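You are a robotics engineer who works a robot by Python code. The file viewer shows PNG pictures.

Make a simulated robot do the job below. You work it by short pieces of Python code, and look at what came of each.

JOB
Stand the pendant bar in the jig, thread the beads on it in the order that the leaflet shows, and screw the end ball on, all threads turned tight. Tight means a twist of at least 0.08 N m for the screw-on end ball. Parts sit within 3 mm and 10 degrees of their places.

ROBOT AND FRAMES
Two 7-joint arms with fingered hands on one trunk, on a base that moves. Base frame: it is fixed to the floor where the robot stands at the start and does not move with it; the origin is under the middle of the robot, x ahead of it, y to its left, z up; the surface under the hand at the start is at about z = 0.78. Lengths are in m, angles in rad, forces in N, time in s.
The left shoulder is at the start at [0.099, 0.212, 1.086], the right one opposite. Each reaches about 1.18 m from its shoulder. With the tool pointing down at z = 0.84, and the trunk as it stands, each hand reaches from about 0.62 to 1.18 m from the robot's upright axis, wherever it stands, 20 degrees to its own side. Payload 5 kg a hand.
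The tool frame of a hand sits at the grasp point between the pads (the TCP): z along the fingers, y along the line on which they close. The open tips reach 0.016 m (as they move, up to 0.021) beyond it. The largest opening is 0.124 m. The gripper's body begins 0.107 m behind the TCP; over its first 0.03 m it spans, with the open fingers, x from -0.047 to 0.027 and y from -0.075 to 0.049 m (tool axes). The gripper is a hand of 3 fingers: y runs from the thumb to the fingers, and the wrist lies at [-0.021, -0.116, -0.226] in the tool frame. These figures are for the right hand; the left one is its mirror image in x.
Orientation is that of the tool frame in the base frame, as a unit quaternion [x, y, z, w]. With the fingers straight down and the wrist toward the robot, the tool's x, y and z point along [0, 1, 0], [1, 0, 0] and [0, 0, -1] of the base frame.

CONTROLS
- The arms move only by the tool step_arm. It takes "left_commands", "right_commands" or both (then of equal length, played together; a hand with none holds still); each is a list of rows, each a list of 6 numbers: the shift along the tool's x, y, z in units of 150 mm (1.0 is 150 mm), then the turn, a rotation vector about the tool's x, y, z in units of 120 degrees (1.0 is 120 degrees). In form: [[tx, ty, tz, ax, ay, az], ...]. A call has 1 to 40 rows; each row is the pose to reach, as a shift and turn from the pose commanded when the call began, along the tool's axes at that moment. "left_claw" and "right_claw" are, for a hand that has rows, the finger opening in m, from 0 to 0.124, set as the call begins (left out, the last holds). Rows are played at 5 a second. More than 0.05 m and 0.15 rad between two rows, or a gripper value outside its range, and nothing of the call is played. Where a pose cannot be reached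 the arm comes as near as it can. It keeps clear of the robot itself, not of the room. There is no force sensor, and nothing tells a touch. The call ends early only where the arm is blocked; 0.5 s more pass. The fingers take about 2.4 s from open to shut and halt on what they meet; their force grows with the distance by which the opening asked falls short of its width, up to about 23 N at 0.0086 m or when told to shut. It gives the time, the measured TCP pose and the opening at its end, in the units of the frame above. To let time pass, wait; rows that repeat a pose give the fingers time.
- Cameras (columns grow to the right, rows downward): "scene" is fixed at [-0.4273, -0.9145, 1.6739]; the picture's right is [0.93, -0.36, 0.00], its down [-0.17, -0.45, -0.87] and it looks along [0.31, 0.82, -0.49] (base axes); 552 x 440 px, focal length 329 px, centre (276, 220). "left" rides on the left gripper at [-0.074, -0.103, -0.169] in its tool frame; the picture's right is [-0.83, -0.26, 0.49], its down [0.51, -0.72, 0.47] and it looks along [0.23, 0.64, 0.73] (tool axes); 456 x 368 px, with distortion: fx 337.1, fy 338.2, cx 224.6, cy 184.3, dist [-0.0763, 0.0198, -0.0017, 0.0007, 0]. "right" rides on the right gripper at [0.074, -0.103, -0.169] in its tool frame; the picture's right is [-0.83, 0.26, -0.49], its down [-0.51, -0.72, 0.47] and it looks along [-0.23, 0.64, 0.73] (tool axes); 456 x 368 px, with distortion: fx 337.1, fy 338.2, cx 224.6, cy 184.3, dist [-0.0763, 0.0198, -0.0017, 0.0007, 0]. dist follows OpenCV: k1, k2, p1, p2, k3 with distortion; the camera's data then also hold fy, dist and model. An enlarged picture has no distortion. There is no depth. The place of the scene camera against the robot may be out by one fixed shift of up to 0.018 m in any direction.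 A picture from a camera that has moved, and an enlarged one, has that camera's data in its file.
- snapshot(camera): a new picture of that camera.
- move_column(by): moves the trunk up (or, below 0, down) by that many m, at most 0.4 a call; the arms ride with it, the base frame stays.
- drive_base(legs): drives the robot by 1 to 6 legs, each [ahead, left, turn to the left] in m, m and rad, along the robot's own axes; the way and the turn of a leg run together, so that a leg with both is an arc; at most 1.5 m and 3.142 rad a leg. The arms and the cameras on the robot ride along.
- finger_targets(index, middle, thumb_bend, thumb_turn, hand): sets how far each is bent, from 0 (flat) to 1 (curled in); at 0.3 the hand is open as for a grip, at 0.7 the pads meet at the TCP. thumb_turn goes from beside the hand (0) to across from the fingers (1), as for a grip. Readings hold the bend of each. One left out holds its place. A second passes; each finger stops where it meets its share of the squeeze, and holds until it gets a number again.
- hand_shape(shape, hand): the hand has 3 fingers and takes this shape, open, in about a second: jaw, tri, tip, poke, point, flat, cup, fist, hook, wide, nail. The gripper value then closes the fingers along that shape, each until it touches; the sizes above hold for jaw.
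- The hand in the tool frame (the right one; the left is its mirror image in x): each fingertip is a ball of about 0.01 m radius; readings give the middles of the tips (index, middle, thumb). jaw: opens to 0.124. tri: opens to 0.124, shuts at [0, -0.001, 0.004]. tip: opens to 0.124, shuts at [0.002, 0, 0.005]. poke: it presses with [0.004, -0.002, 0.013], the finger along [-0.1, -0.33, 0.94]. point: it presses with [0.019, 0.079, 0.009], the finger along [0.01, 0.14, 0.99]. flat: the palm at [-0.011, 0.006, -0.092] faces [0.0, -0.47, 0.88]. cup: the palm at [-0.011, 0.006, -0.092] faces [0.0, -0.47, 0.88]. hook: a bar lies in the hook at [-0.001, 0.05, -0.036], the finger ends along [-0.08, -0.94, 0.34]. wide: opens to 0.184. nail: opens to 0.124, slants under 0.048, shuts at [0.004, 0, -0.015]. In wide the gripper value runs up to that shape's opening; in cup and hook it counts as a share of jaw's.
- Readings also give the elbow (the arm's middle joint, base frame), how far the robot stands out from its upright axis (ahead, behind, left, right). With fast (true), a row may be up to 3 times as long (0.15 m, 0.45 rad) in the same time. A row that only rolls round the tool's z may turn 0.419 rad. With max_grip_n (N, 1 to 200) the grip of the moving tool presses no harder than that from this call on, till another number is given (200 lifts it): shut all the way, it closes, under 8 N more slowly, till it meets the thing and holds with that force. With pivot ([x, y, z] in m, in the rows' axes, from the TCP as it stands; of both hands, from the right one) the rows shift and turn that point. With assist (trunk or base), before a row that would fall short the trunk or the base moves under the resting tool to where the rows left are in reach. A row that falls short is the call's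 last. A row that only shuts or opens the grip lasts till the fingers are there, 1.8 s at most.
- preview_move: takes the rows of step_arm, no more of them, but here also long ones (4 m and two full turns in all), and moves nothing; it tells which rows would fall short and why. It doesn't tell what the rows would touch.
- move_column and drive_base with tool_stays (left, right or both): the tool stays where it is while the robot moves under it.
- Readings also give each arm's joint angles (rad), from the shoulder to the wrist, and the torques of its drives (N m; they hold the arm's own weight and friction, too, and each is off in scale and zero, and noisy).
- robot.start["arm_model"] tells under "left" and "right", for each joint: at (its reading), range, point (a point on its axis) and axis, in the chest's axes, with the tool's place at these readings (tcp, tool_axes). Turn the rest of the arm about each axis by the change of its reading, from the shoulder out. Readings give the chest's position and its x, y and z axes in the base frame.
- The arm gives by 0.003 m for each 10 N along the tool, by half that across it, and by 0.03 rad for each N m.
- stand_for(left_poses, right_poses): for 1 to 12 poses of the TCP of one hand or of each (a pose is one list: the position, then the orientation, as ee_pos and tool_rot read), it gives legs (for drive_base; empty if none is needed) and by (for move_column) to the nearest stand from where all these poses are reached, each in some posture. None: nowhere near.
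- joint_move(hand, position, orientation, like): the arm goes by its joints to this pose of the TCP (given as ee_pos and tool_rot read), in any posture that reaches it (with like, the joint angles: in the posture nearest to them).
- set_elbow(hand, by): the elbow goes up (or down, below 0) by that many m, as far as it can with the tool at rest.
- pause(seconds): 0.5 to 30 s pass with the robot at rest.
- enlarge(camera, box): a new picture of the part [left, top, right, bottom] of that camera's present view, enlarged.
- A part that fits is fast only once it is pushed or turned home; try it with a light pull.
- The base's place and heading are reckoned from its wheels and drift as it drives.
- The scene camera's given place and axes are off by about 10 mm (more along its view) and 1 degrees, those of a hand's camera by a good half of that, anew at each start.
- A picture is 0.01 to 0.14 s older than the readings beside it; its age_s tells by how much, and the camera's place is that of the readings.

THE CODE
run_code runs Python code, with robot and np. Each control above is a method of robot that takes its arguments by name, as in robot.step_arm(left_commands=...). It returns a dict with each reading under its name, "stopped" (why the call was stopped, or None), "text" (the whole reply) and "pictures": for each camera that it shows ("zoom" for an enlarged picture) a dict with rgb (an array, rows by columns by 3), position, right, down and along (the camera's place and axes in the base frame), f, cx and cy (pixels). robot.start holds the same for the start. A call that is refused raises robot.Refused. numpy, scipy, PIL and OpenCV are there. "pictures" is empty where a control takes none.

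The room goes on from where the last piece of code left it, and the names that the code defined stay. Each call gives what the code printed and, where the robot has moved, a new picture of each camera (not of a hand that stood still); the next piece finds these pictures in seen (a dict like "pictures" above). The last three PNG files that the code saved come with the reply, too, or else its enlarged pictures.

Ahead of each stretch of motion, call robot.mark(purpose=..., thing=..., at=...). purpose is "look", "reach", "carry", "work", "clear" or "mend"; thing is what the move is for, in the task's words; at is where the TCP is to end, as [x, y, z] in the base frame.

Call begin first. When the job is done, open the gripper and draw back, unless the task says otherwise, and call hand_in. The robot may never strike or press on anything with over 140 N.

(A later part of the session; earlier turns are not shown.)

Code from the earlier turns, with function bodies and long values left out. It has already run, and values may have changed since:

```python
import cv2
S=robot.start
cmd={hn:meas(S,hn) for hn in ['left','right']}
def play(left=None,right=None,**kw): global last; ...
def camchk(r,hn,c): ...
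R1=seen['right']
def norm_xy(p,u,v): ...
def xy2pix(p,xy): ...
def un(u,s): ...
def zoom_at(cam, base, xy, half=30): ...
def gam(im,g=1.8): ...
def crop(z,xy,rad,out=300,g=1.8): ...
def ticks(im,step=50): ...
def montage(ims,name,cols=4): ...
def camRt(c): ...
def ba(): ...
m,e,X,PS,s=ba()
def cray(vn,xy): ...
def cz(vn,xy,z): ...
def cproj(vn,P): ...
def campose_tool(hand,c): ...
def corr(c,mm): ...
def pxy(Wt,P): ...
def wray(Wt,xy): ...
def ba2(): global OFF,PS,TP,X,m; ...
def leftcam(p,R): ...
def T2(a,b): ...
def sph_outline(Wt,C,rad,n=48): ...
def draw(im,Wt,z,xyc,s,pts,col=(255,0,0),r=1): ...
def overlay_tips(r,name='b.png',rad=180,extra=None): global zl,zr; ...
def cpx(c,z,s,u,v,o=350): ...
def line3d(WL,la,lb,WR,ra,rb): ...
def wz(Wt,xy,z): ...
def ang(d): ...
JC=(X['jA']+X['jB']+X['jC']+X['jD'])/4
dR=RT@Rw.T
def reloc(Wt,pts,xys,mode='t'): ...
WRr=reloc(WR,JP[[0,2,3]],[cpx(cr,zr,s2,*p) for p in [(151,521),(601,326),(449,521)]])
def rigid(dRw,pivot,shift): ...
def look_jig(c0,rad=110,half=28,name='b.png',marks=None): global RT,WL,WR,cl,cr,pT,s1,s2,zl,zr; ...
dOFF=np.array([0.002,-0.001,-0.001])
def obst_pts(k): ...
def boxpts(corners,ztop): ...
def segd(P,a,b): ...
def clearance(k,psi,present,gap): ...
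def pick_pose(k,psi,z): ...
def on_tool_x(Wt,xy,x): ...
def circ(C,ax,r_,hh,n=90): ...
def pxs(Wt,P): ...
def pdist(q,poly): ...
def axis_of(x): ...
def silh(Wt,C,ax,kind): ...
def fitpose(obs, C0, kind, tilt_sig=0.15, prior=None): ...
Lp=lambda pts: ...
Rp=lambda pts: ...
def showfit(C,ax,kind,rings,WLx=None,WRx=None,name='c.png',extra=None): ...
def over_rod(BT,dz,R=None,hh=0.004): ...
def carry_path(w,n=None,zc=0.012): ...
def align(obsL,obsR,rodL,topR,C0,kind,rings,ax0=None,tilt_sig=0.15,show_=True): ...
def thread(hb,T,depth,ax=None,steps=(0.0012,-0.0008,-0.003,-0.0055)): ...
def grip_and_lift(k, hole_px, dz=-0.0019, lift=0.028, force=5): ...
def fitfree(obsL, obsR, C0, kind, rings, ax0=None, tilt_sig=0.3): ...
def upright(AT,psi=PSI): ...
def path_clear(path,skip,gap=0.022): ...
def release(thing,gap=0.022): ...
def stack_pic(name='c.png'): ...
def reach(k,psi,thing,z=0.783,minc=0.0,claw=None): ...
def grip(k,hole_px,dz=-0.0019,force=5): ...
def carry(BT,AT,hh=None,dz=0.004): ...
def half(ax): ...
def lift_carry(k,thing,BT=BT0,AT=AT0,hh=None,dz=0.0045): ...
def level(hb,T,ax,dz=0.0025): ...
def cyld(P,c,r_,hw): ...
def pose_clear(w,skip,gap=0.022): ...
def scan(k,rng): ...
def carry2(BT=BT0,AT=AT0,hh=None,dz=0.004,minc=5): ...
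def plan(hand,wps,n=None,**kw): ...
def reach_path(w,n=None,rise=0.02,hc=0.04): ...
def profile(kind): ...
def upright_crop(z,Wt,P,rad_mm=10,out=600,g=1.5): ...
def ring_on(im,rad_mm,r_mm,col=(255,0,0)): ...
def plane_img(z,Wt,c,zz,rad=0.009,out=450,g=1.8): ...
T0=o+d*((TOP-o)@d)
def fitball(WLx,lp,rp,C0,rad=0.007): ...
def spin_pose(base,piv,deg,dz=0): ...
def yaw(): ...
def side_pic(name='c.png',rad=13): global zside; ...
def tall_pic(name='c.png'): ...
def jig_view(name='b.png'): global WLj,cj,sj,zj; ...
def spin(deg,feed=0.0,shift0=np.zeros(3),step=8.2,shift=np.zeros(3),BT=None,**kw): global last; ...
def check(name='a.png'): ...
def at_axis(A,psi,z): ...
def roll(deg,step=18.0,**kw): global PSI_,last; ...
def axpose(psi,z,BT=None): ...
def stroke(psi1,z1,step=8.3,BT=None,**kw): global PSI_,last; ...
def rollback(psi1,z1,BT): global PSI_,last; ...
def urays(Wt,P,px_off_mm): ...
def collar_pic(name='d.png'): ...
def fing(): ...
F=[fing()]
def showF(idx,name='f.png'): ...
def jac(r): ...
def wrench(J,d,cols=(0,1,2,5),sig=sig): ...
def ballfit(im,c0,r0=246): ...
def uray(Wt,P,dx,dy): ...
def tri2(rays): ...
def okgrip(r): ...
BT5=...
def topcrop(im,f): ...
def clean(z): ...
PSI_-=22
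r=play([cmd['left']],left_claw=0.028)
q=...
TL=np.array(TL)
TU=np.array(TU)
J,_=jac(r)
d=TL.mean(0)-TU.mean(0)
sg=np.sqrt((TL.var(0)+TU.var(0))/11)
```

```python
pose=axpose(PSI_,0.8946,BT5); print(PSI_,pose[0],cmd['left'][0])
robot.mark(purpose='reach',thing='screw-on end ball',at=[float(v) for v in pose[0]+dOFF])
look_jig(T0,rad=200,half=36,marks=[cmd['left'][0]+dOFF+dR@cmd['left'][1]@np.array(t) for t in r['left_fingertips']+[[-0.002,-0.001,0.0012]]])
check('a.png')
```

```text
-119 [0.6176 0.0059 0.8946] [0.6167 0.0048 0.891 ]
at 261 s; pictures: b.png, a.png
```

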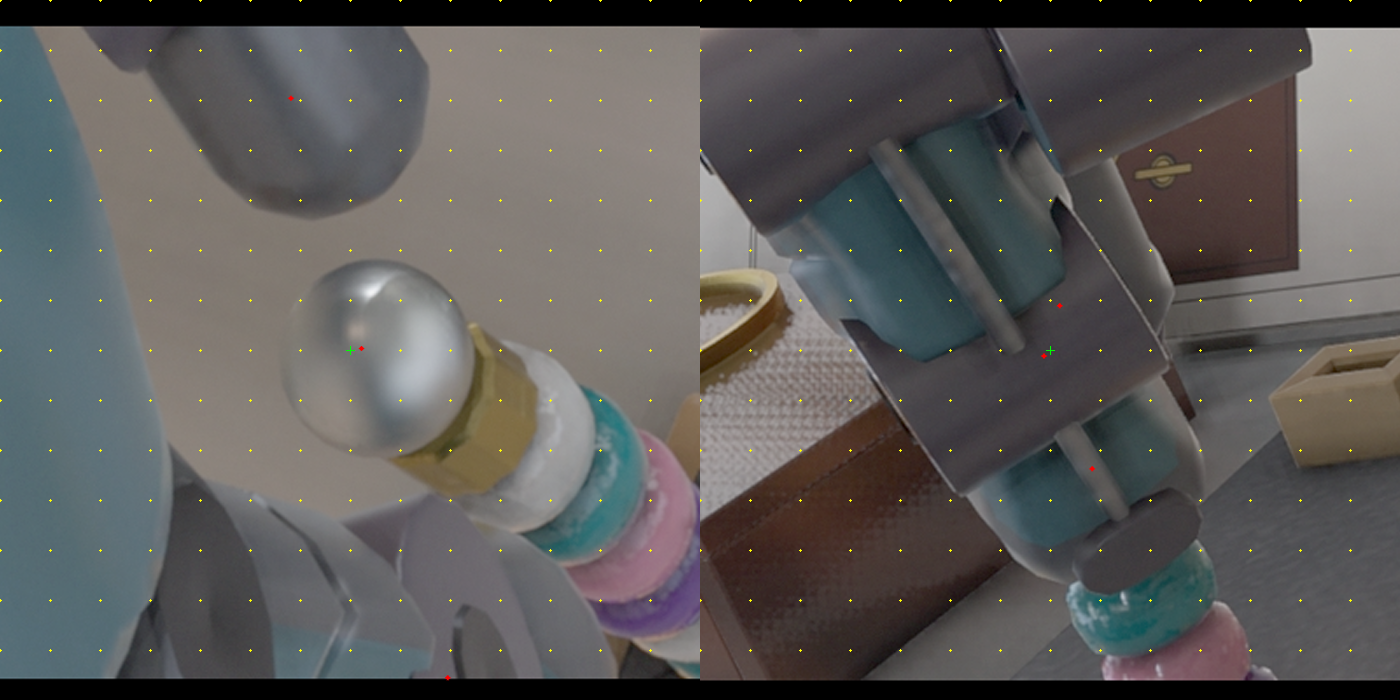

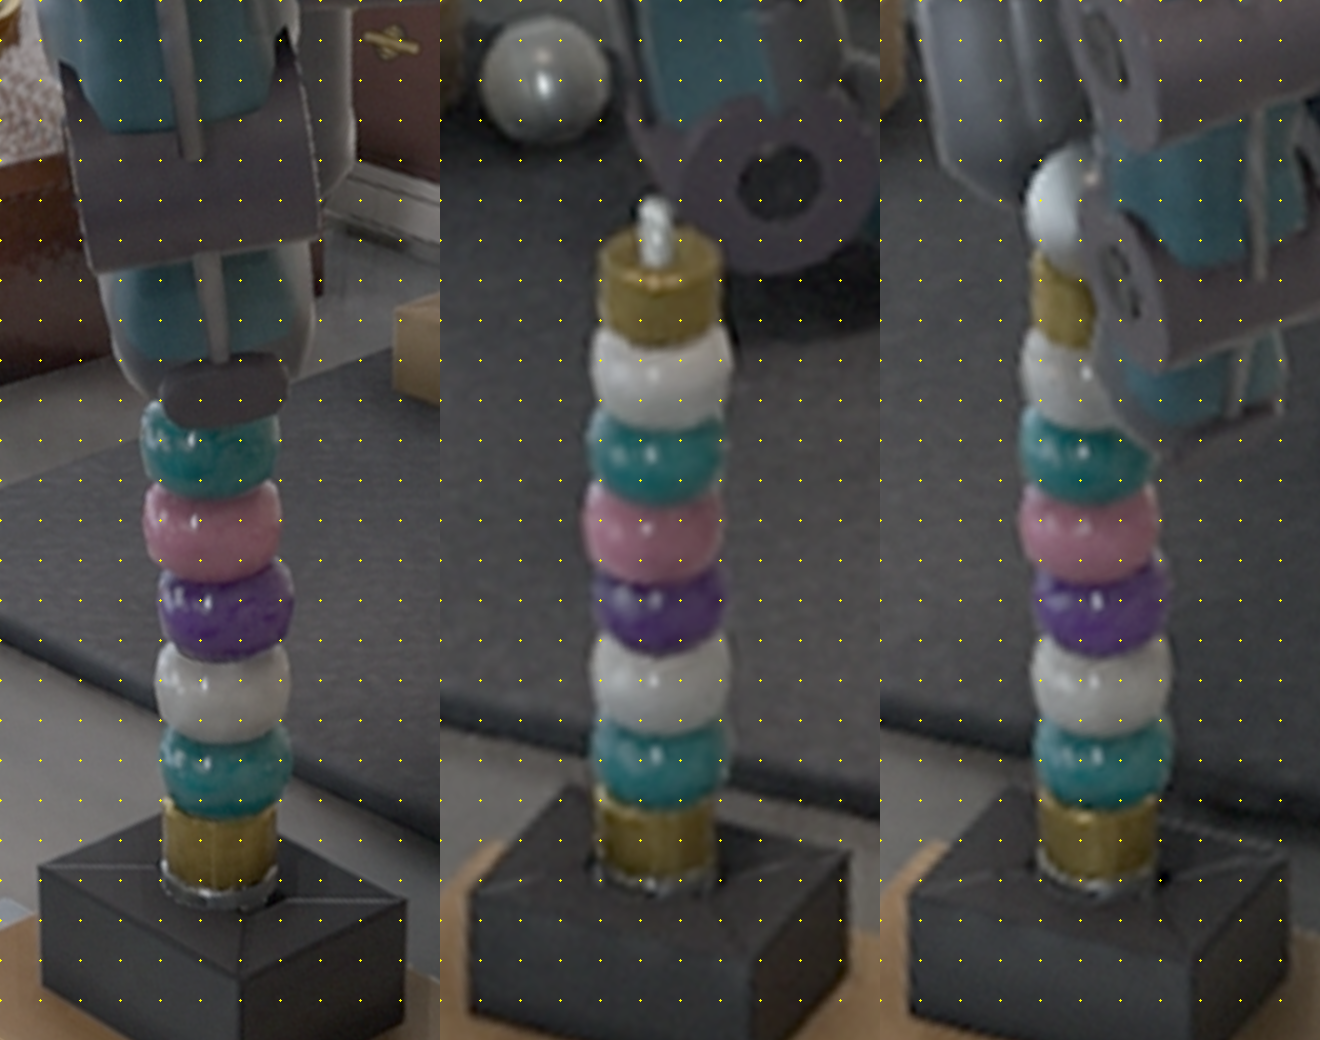

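```python
Ra=cmd['left'][1]; p1=np.array([0.6168,0.0062,0.8946])
r=play([(p1,Ra)])
robot.mark(purpose='work',thing='screw-on end ball',at=[float(v) for v in p1+dOFF])
r=play([cmd['left']],left_claw=0.0,max_grip_n=4); F.append(fing())
if okgrip(r):
    r=play([(p1+[0,0,-0.0009],Ra)],max_grip_n=12); print(r['left_joint torques']); F.append(fing())
    if okgrip(r):
        r=spin(-20,BT=BT5,step=6); PSI_-=20; F.append(fing())
showF([-3,-2,-1]); collar_pic()
```

```text
t 261.9 stopped None left pos [0.6182 0.0062 0.8948] err mm [1.4 0.  0.2] rot err deg [-0.08  0.14  0.18] gap 0.0275 elbow [0.4927, 0.4882, 1.1156]
   q [2.285, 0.696, -1.595, 1.869, 2.171, -1.192, -1.002] tips [[-0.0006, 0.0244, 0.0052], [0.0119, -0.004, -0.0568], [-0.0001, -0.0249, 0.004]]
t 263.4 stopped None left pos [0.6181 0.0061 0.8953] err mm [ 1.3 -0.1  0.7] rot err deg [-0.08  0.14  0.29] gap 0.0047 elbow [0.4927, 0.4882, 1.1156]
   q [2.286, 0.696, -1.595, 1.869, 2.173, -1.192, -1.002] tips [[-0.0034, 0.0117, 0.0067], [0.0122, -0.0038, -0.0632], [0.0, -0.0172, 0.0036]]
t 264.1 stopped None left pos [0.618  0.006  0.8949] err mm [ 1.2 -0.2  1.2] rot err deg [-0.08  0.14  0.29] gap 0.0058 elbow [0.4927, 0.4882, 1.1156]
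   q [2.285, 0.696, -1.595, 1.871, 2.171, -1.19, -1.002] tips [[-0.0035, 0.0108, 0.0053], [0.0117, -0.0035, -0.0689], [0.0002, -0.0161, 0.0036]]
[38.15, -1.26, 16.77, 0.93, 0.7, 0.46, 0.14]
t 265.6 stopped None left pos [0.6162 0.0063 0.893 ] err mm [ 0.1  0.4 -0.7] rot err deg [-0.3  -0.11  0.07] gap 0.0061 elbow [0.512, 0.4595, 1.1012]
   q [2.257, 0.614, -1.559, 1.778, 2.239, -1.405, -1.302] tips [[-0.0032, 0.0118, 0.0064], [0.0119, -0.0025, -0.07], [-0.0021, -0.0167, 0.0039]]
   torques [40.49, -0.28, 16.24, 0.55, 0.63, 0.22, 0.21] yaw -139.0
at 266 s; pictures: scene, left, f.png, d.png
```

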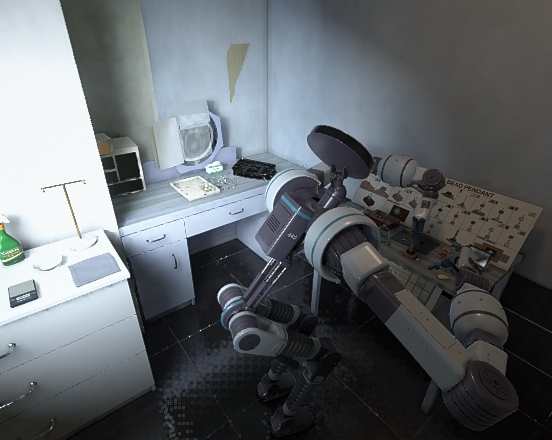

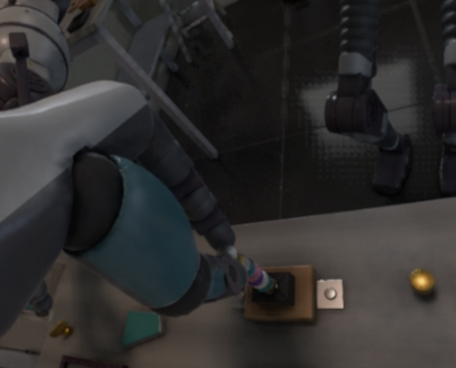

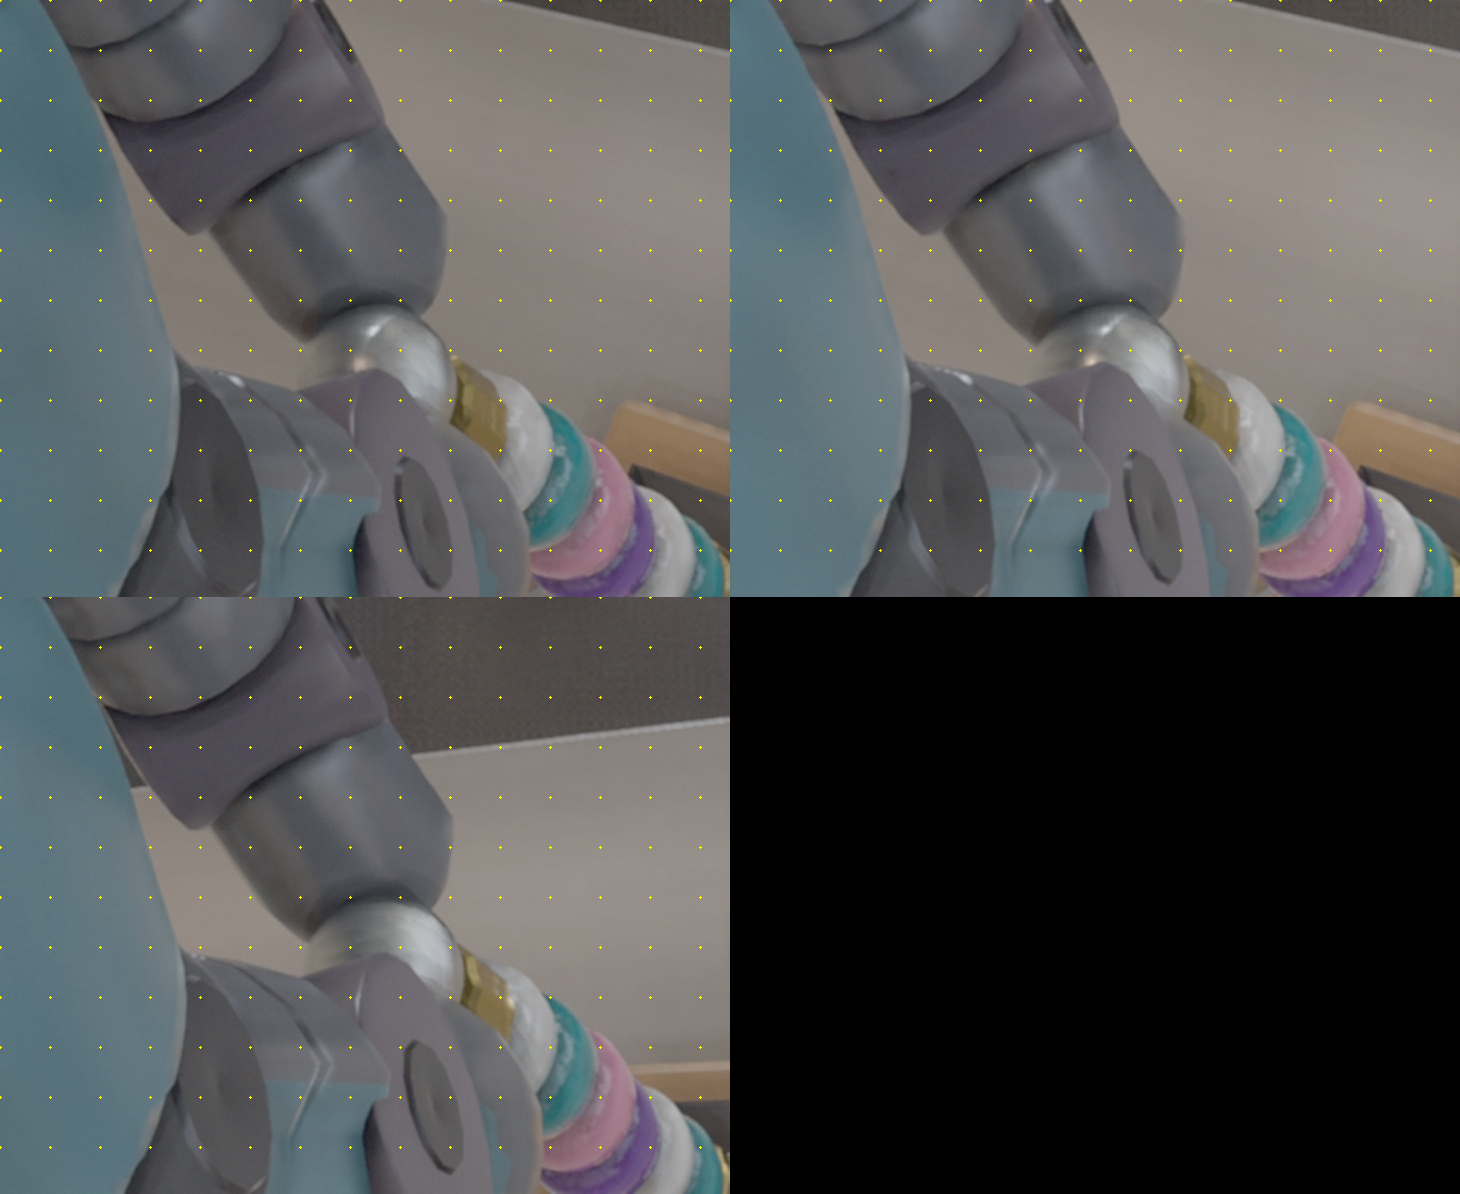

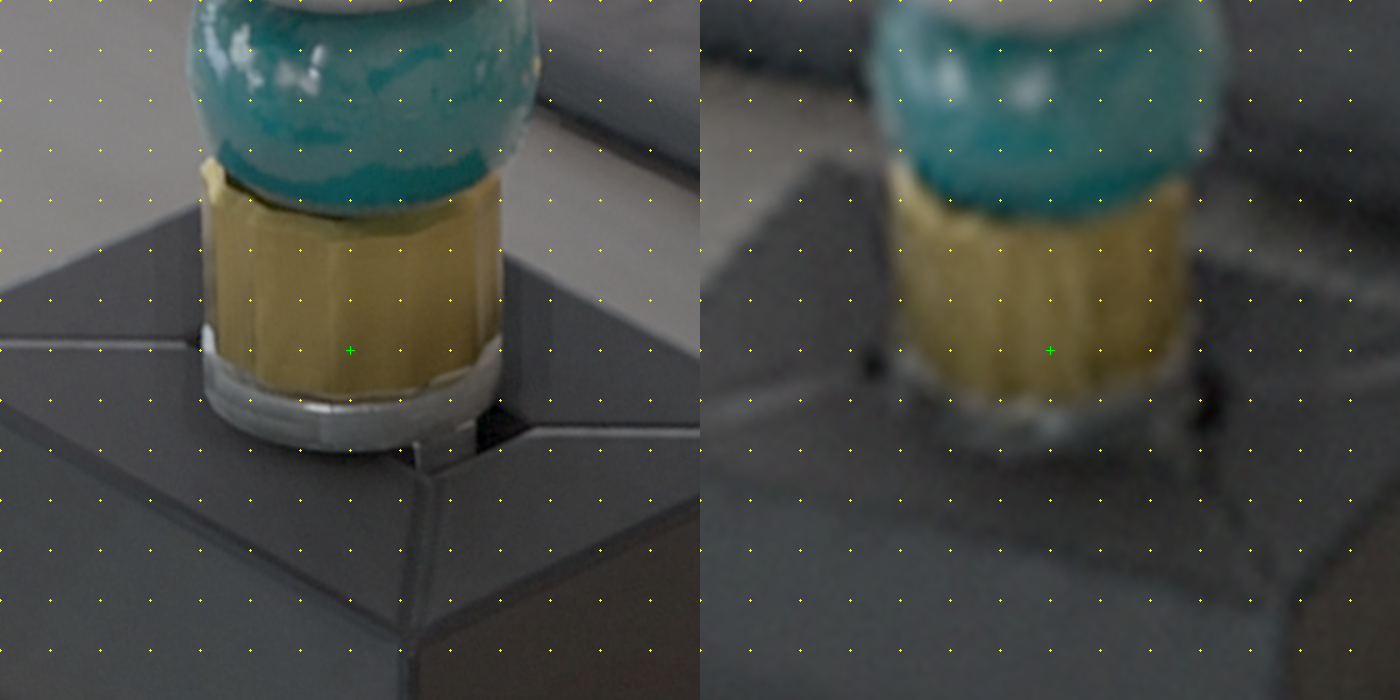

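```python
T12=[r['left_joint torques']]+[robot.pause(seconds=0.5)['left_joint torques'] for i in range(7)]
print('12 N',np.mean(T12,0),np.array(T12)[:,6])
r=spin(-20,BT=BT5,step=6,max_grip_n=13.5); PSI_-=20; F.append(fing())
if okgrip(r):
    T13=[r['left_joint torques']]+[robot.pause(seconds=0.5)['left_joint torques'] for i in range(7)]
    print('13.5 N',np.mean(T13,0),np.array(T13)[:,6])
showF([-2,-1]); collar_pic()
```

```text
12 N [40.3025 -1.59   16.0613  0.4637  0.6825  0.1975  0.1625] [0.21 0.22 0.15 0.19 0.08 0.22 0.11 0.12]
t 270.7 stopped None left pos [0.6159 0.0062 0.8929] err mm [ 0.6  0.4 -0.8] rot err deg [-0.04 -0.25  0.19] gap 0.0061 elbow [0.5339, 0.4216, 1.1039]
   q [2.267, 0.529, -1.562, 1.71, 2.269, -1.606, -1.567] tips [[-0.0047, 0.0129, 0.0057], [0.012, -0.0032, -0.0714], [0.0004, -0.0159, 0.0025]]
   torques [41.21, -0.91, 16.33, -0.12, 0.57, 0.02, 0.22] yaw -159.0
13.5 N [41.8212 -1.49   16.515   0.1387  0.6375 -0.0075  0.1588] [0.22 0.25 0.06 0.1  0.19 0.17 0.08 0.2 ]
at 274 s; pictures: scene, left, f.png, d.png
```

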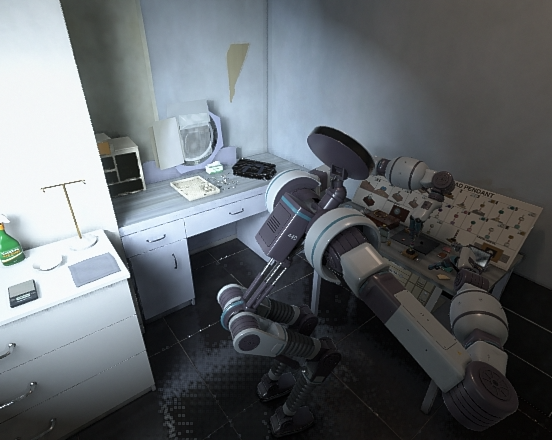

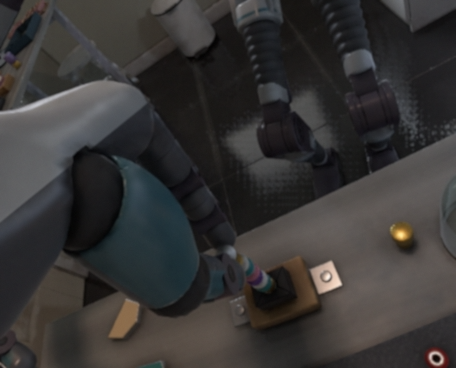

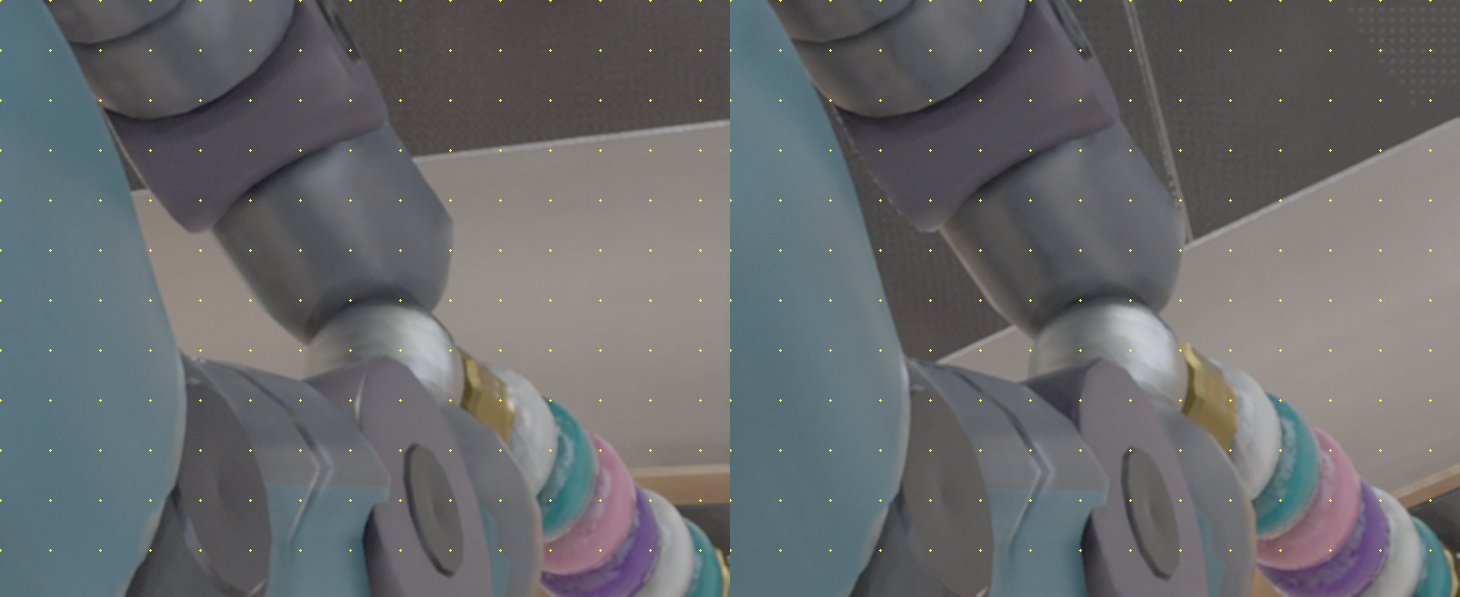

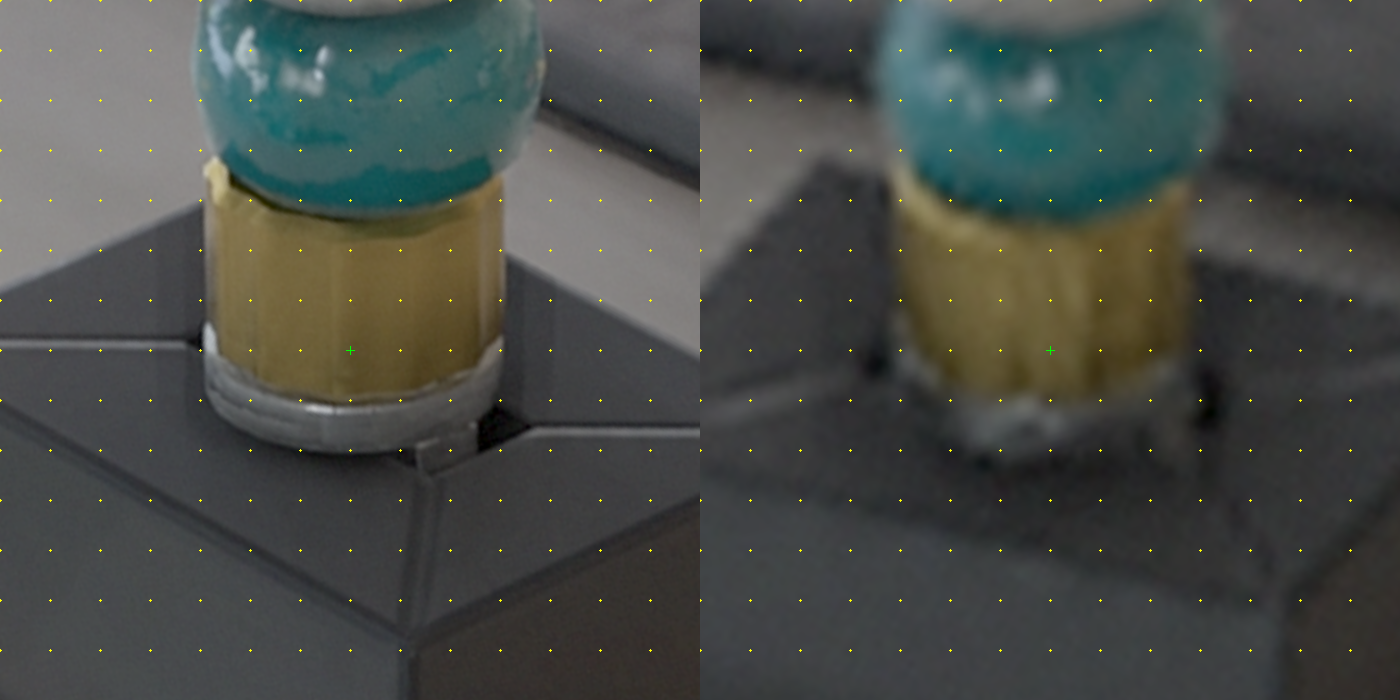

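```python
robot.mark(purpose='work',thing='screw-on end ball',at=[float(v) for v in axpose(-209,0.893,BT5)[0]+dOFF])
r=spin(-50,feed=0.0005,BT=BT5,step=7); PSI_-=50; F.append(fing())
showF([-2,-1]); side_pic('c.png',rad=16); check('a.png')
```

```text
t 276.7 stopped None left pos [0.6139 0.0063 0.8932] err mm [ 0.2 -0.5  0. ] rot err deg [ 0.06 -0.1   0.18] gap 0.0062 elbow [0.5486, 0.3401, 1.1885]
   q [2.471, 0.346, -1.812, 1.682, 2.26, -1.859, -2.332] tips [[-0.0047, 0.0129, 0.0057], [0.012, -0.0032, -0.0714], [-0.0012, -0.0157, 0.0024]]
   torques [40.55, -0.52, 14.09, -2.29, 0.12, -0.62, 0.2] yaw 151.0
at 277 s; pictures: scene, left, f.png, c.png, a.png
```

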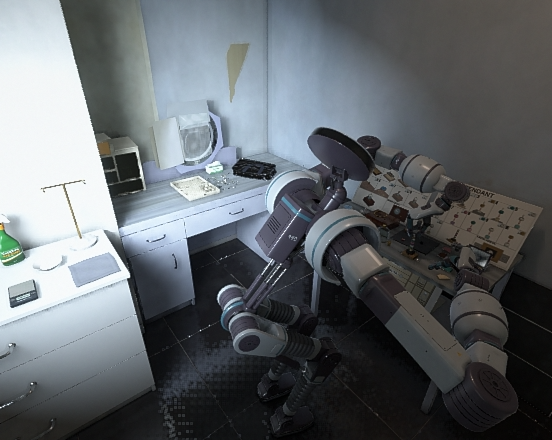

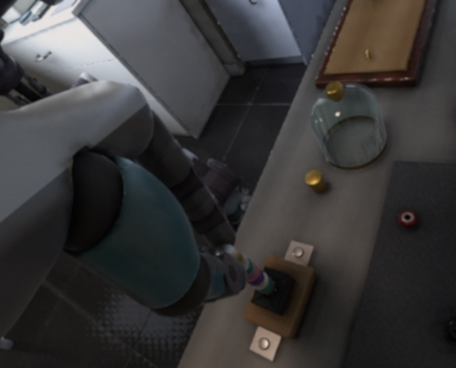

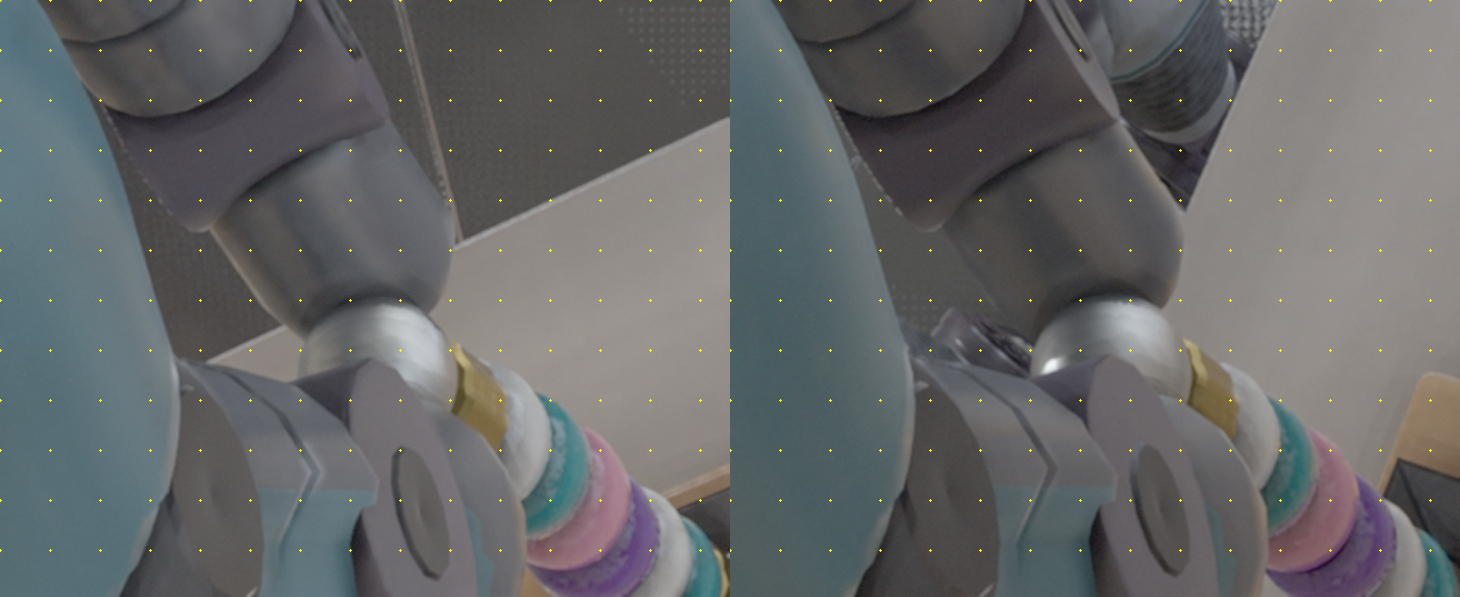

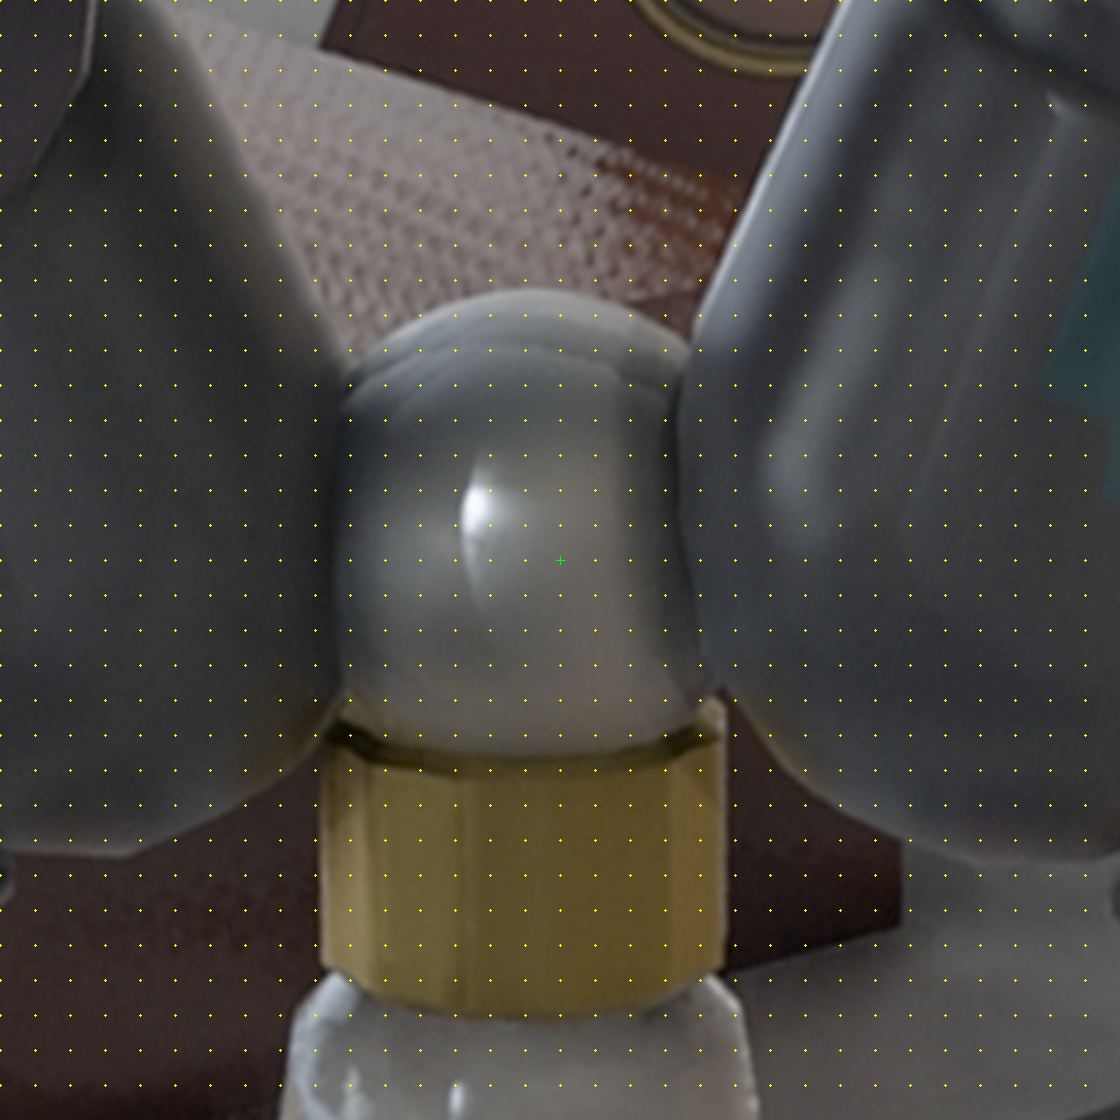

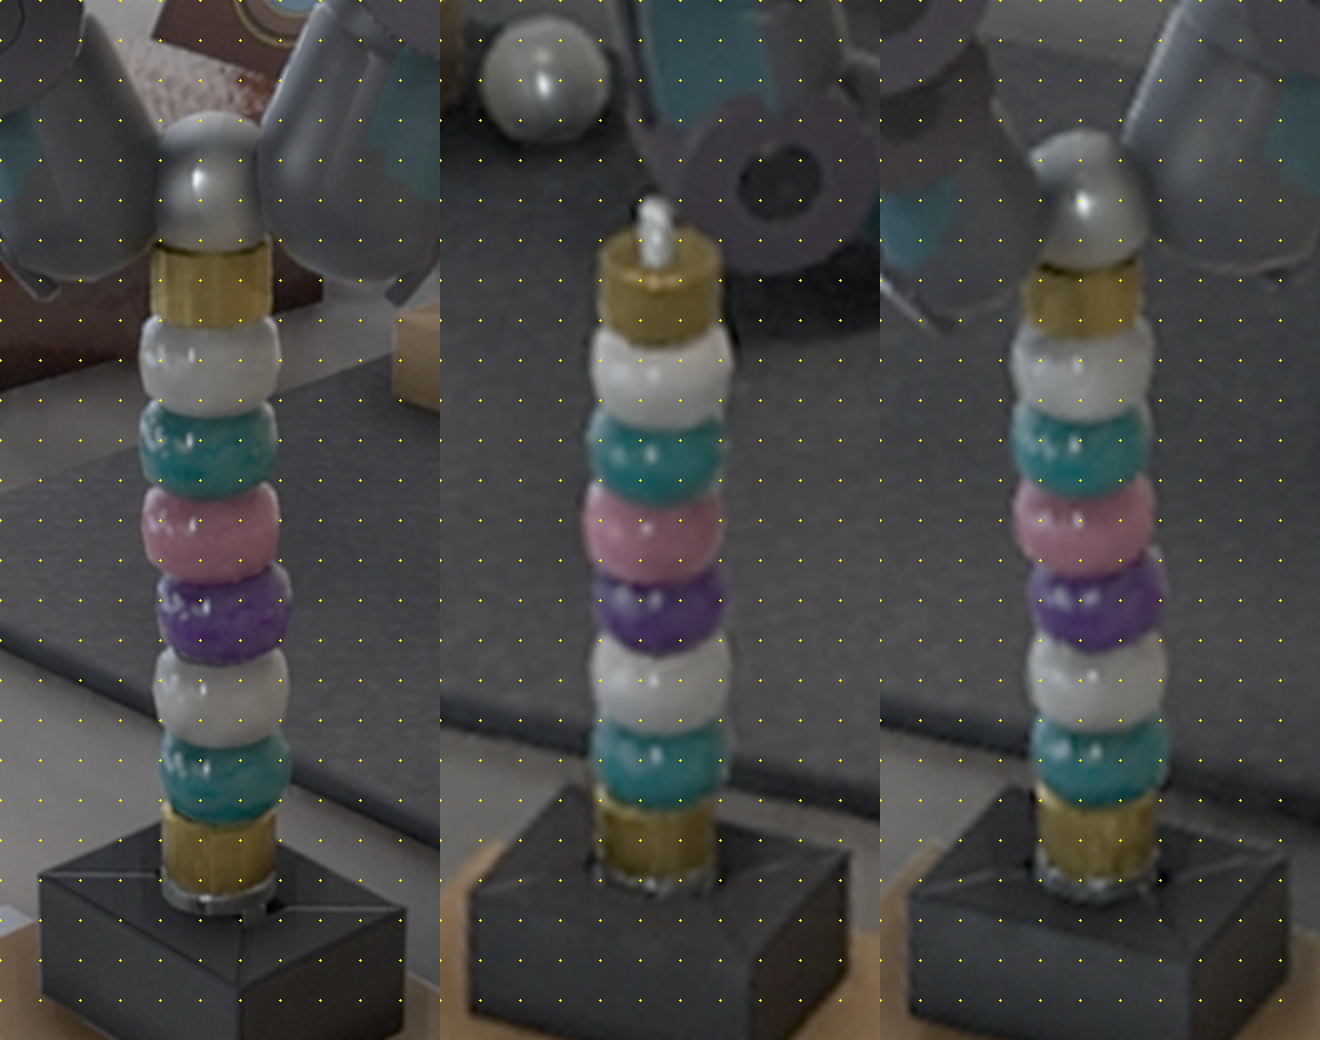

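```python
r_l=r; TL=[r['left_joint torques']]+[robot.pause(seconds=0.5)['left_joint torques'] for i in range(7)]
robot.mark(purpose='work',thing='screw-on end ball',at=[float(v) for v in cmd['left'][0]+dOFF])
r=play([cmd['left']],left_claw=0.030); TU=[r['left_joint torques']]+[robot.pause(seconds=0.5)['left_joint torques'] for i in range(7)]
TL=np.array(TL); TU=np.array(TU); J,_=jac(r); d=TL.mean(0)-TU.mean(0)
s0=np.array([0.38,0.28,0.35,0.28,0.055,0.05,0.052])*np.sqrt(2/8)
print(TL.mean(0),TU.mean(0)); print(wrench(J,d,sig=np.hypot(s0,[0.3,0.3,0.3,0.3,0.02,0.02,0.01])))
def avg_crop(cam,P,rad,px,half,n=4):
    out=[]
    for i in range(n):
        if cam=='right': z=zoom_at('right',R1,pxy(WRr,P),half); out.append(upright_crop(z,WRr,P,rad,px,1.4))
        else: z=zoom_at('scene',S['pictures']['scene'],cproj('S',P),half); out.append(upright_crop(z,PS['S'],P,rad,px,1.4))
    return np.mean(out,0).astype(np.uint8)
PB=T0+[0,0,-0.002]; PC=JC+[0,0,0.002]
def shots():
    return dict(rb=avg_crop('right',PB,13,910,28),rc=avg_crop('right',PC,13,910,28),sb=avg_crop('scene',PB,13,910,12),sc=avg_crop('scene',PC,13,910,12))
M1=shots(); montage([cv2.resize(M1[k],None,fx=.7,fy=.7) for k in ('rb','sb','rc','sc')],'g.png',2)
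```

```text
t 281.9 stopped None left pos [0.6147 0.0077 0.8915] err mm [ 1.   0.9 -1.7] rot err deg [-0.04 -0.16  0.34] gap 0.0304 elbow [0.5488, 0.3403, 1.1839]
   q [2.47, 0.346, -1.81, 1.681, 2.258, -1.859, -2.33] tips [[-0.0008, 0.0246, 0.0051], [0.0138, -0.0037, -0.0572], [0.0, -0.0262, 0.0035]]
[41.1975 -0.7075 14.625  -1.7962  0.2238 -0.6313  0.2288] [43.51   -0.5638 16.3287 -2.1812  0.7    -0.8237  0.2288]
(array([ 0.4346,  1.0193, -4.4866, -0.0004]), array([0.2149, 0.19  , 0.4532, 0.0316]), array([-0.2317, -1.3706,  0.5913,  0.7356, -0.2799, -0.1547,  0.3507]))
at 286 s; pictures: scene, left, g.png
```

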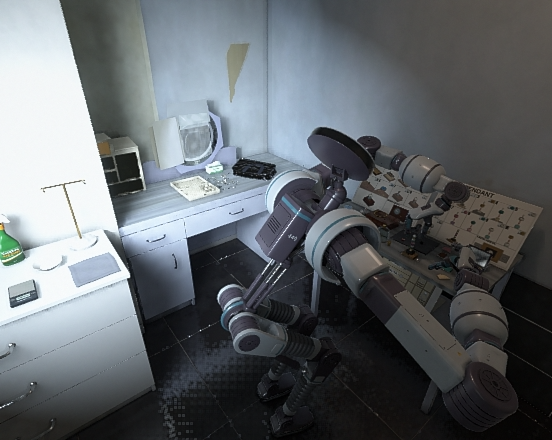

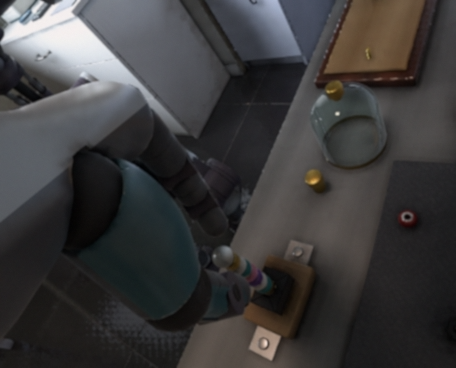

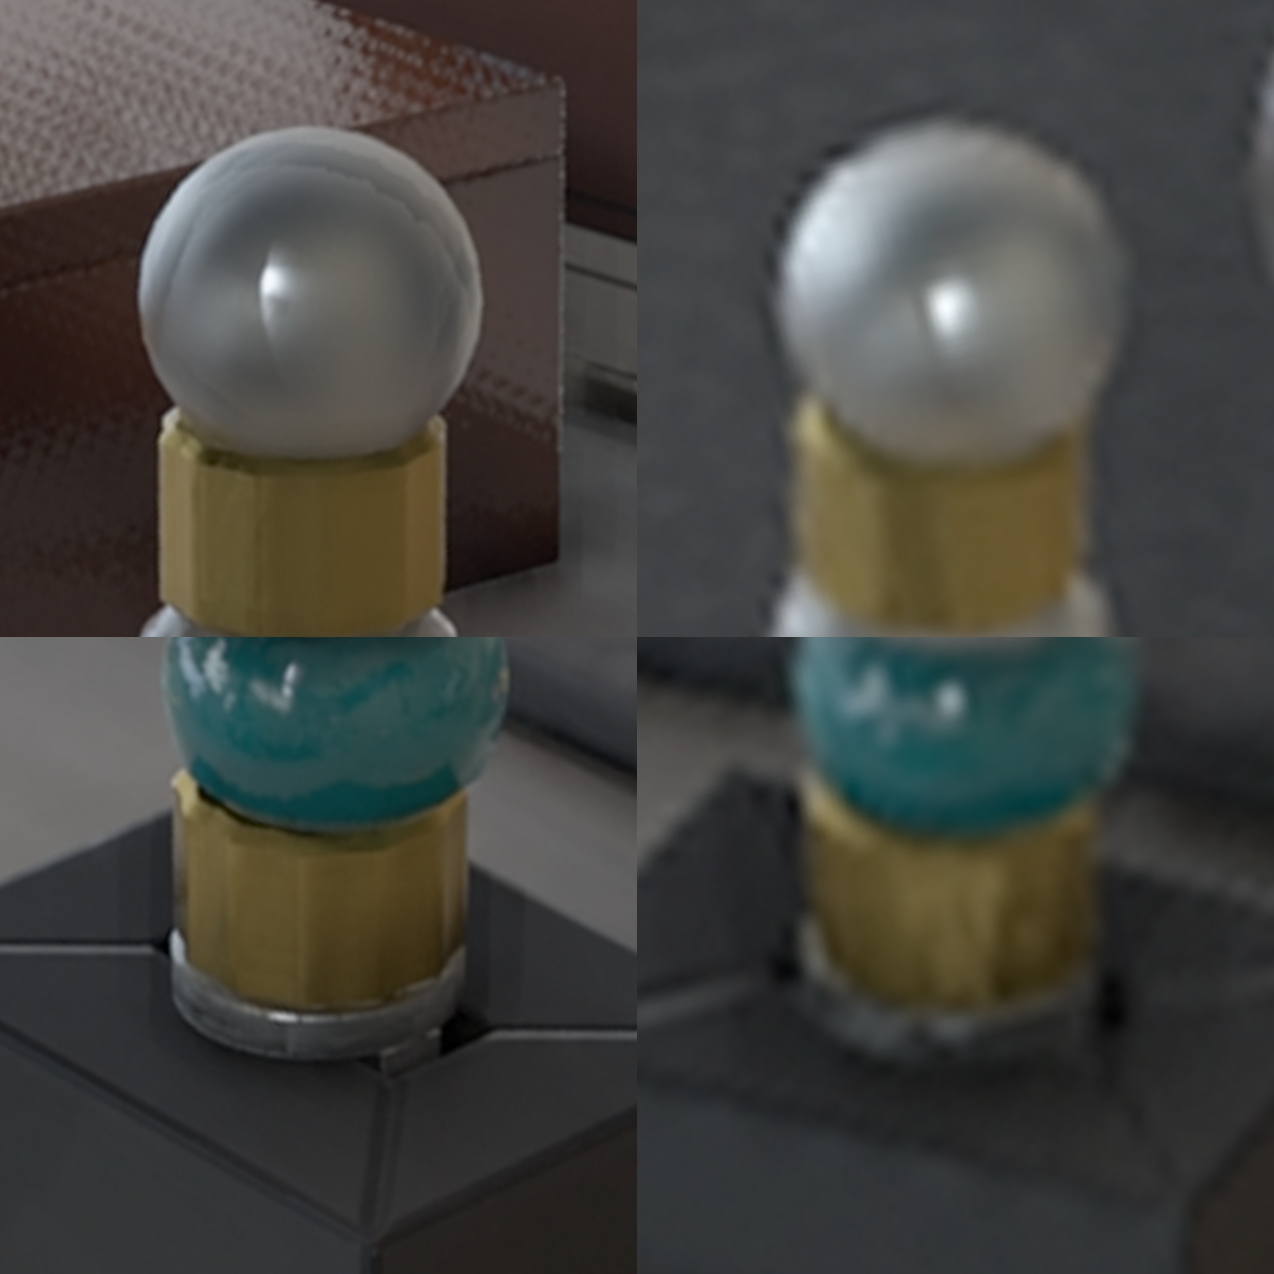

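```python
BT6=np.array([-0.0022,-0.0014,0.0052])
robot.mark(purpose='work',thing='screw-on end ball',at=[float(v) for v in axpose(62,0.8944,BT6)[0]+dOFF])
r=rollback(62,0.8944,BT6)
look_jig(T0,rad=200,half=36,marks=[cmd['left'][0]+dOFF+dR@cmd['left'][1]@np.array(t) for t in r['left_fingertips']+[[-0.0022,-0.0014,r['left_ee_pos'][2]-0.8883]]])
def goldc(im):
    hsv=cv2.cvtColor(gam(im,1.9),cv2.COLOR_RGB2HSV); m_=(hsv[...,0]>18)&(hsv[...,0]<32)&(hsv[...,1]>90)
    m_[:170]=0; m_[320:]=0; m_[:,:240]=0; m_[:,360:]=0
    ys,xs=np.nonzero(m_); return (np.round([xs.mean()*1.6,ys.mean()*1.6],1),len(xs)) if len(xs)>30 else (np.array([0,0.]),0)
for i in range(len(F)): print(i,goldc(F[i]))
```

```text
t 289.9 stopped None left pos [0.6149 0.007  0.894 ] err mm [ 0.9 -0.4 -0.4] rot err deg [ 0.06 -0.25 -0.02] gap 0.0303 elbow [0.5228, 0.3333, 1.2669]
   q [2.653, 0.321, -1.93, 2.068, 1.592, -1.792, 2.719] tips [[-0.0008, 0.0246, 0.0051], [0.0138, -0.0037, -0.0572], [0.0, -0.0262, 0.0035]]
   torques [37.5, 0.24, 14.03, -3.37, -0.66, -1.04, 0.27]
0 (array([457. , 396.5]), 738)
1 (array([461.1, 382.9]), 771)
2 (array([457.6, 377.3]), 829)
3 (array([475.3, 408.8]), 757)
4 (array([441.2, 447.8]), 1997)
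5 (array([406.6, 474. ]), 1006)
6 (array([468.8, 393.5]), 481)
7 (array([468.7, 393.4]), 482)
8 (array([460.3, 404.7]), 1172)
9 (array([0., 0.]), 0)
10 (array([479. , 389.4]), 1536)
11 (array([472.8, 402. ]), 687)
12 (array([466.9, 396.7]), 733)
13 (array([472.4, 392.9]), 574)
14 (array([471.5, 392.8]), 543)
15 (array([472.4, 404.3]), 417)
16 (array([474.4, 418.3]), 761)
17 (array([471.5, 415.5]), 682)
18 (array([477.3, 405.9]), 565)
19 (array([477.9, 407.2]), 500)
20 (array([476.7, 408.8]), 548)
21 (array([475.4, 407.9]), 781)
22 (array([470.8, 403.8]), 817)
23 (array([468.2, 406.7]), 871)
24 (array([477.8, 414.2]), 1010)
25 (array([480.5, 412.1]), 867)
26 (array([484.4, 403.4]), 602)
27 (array([479.6, 406.4]), 840)
28 (array([482.8, 401.5]), 664)
at 290 s; pictures: scene, left, b.png
```

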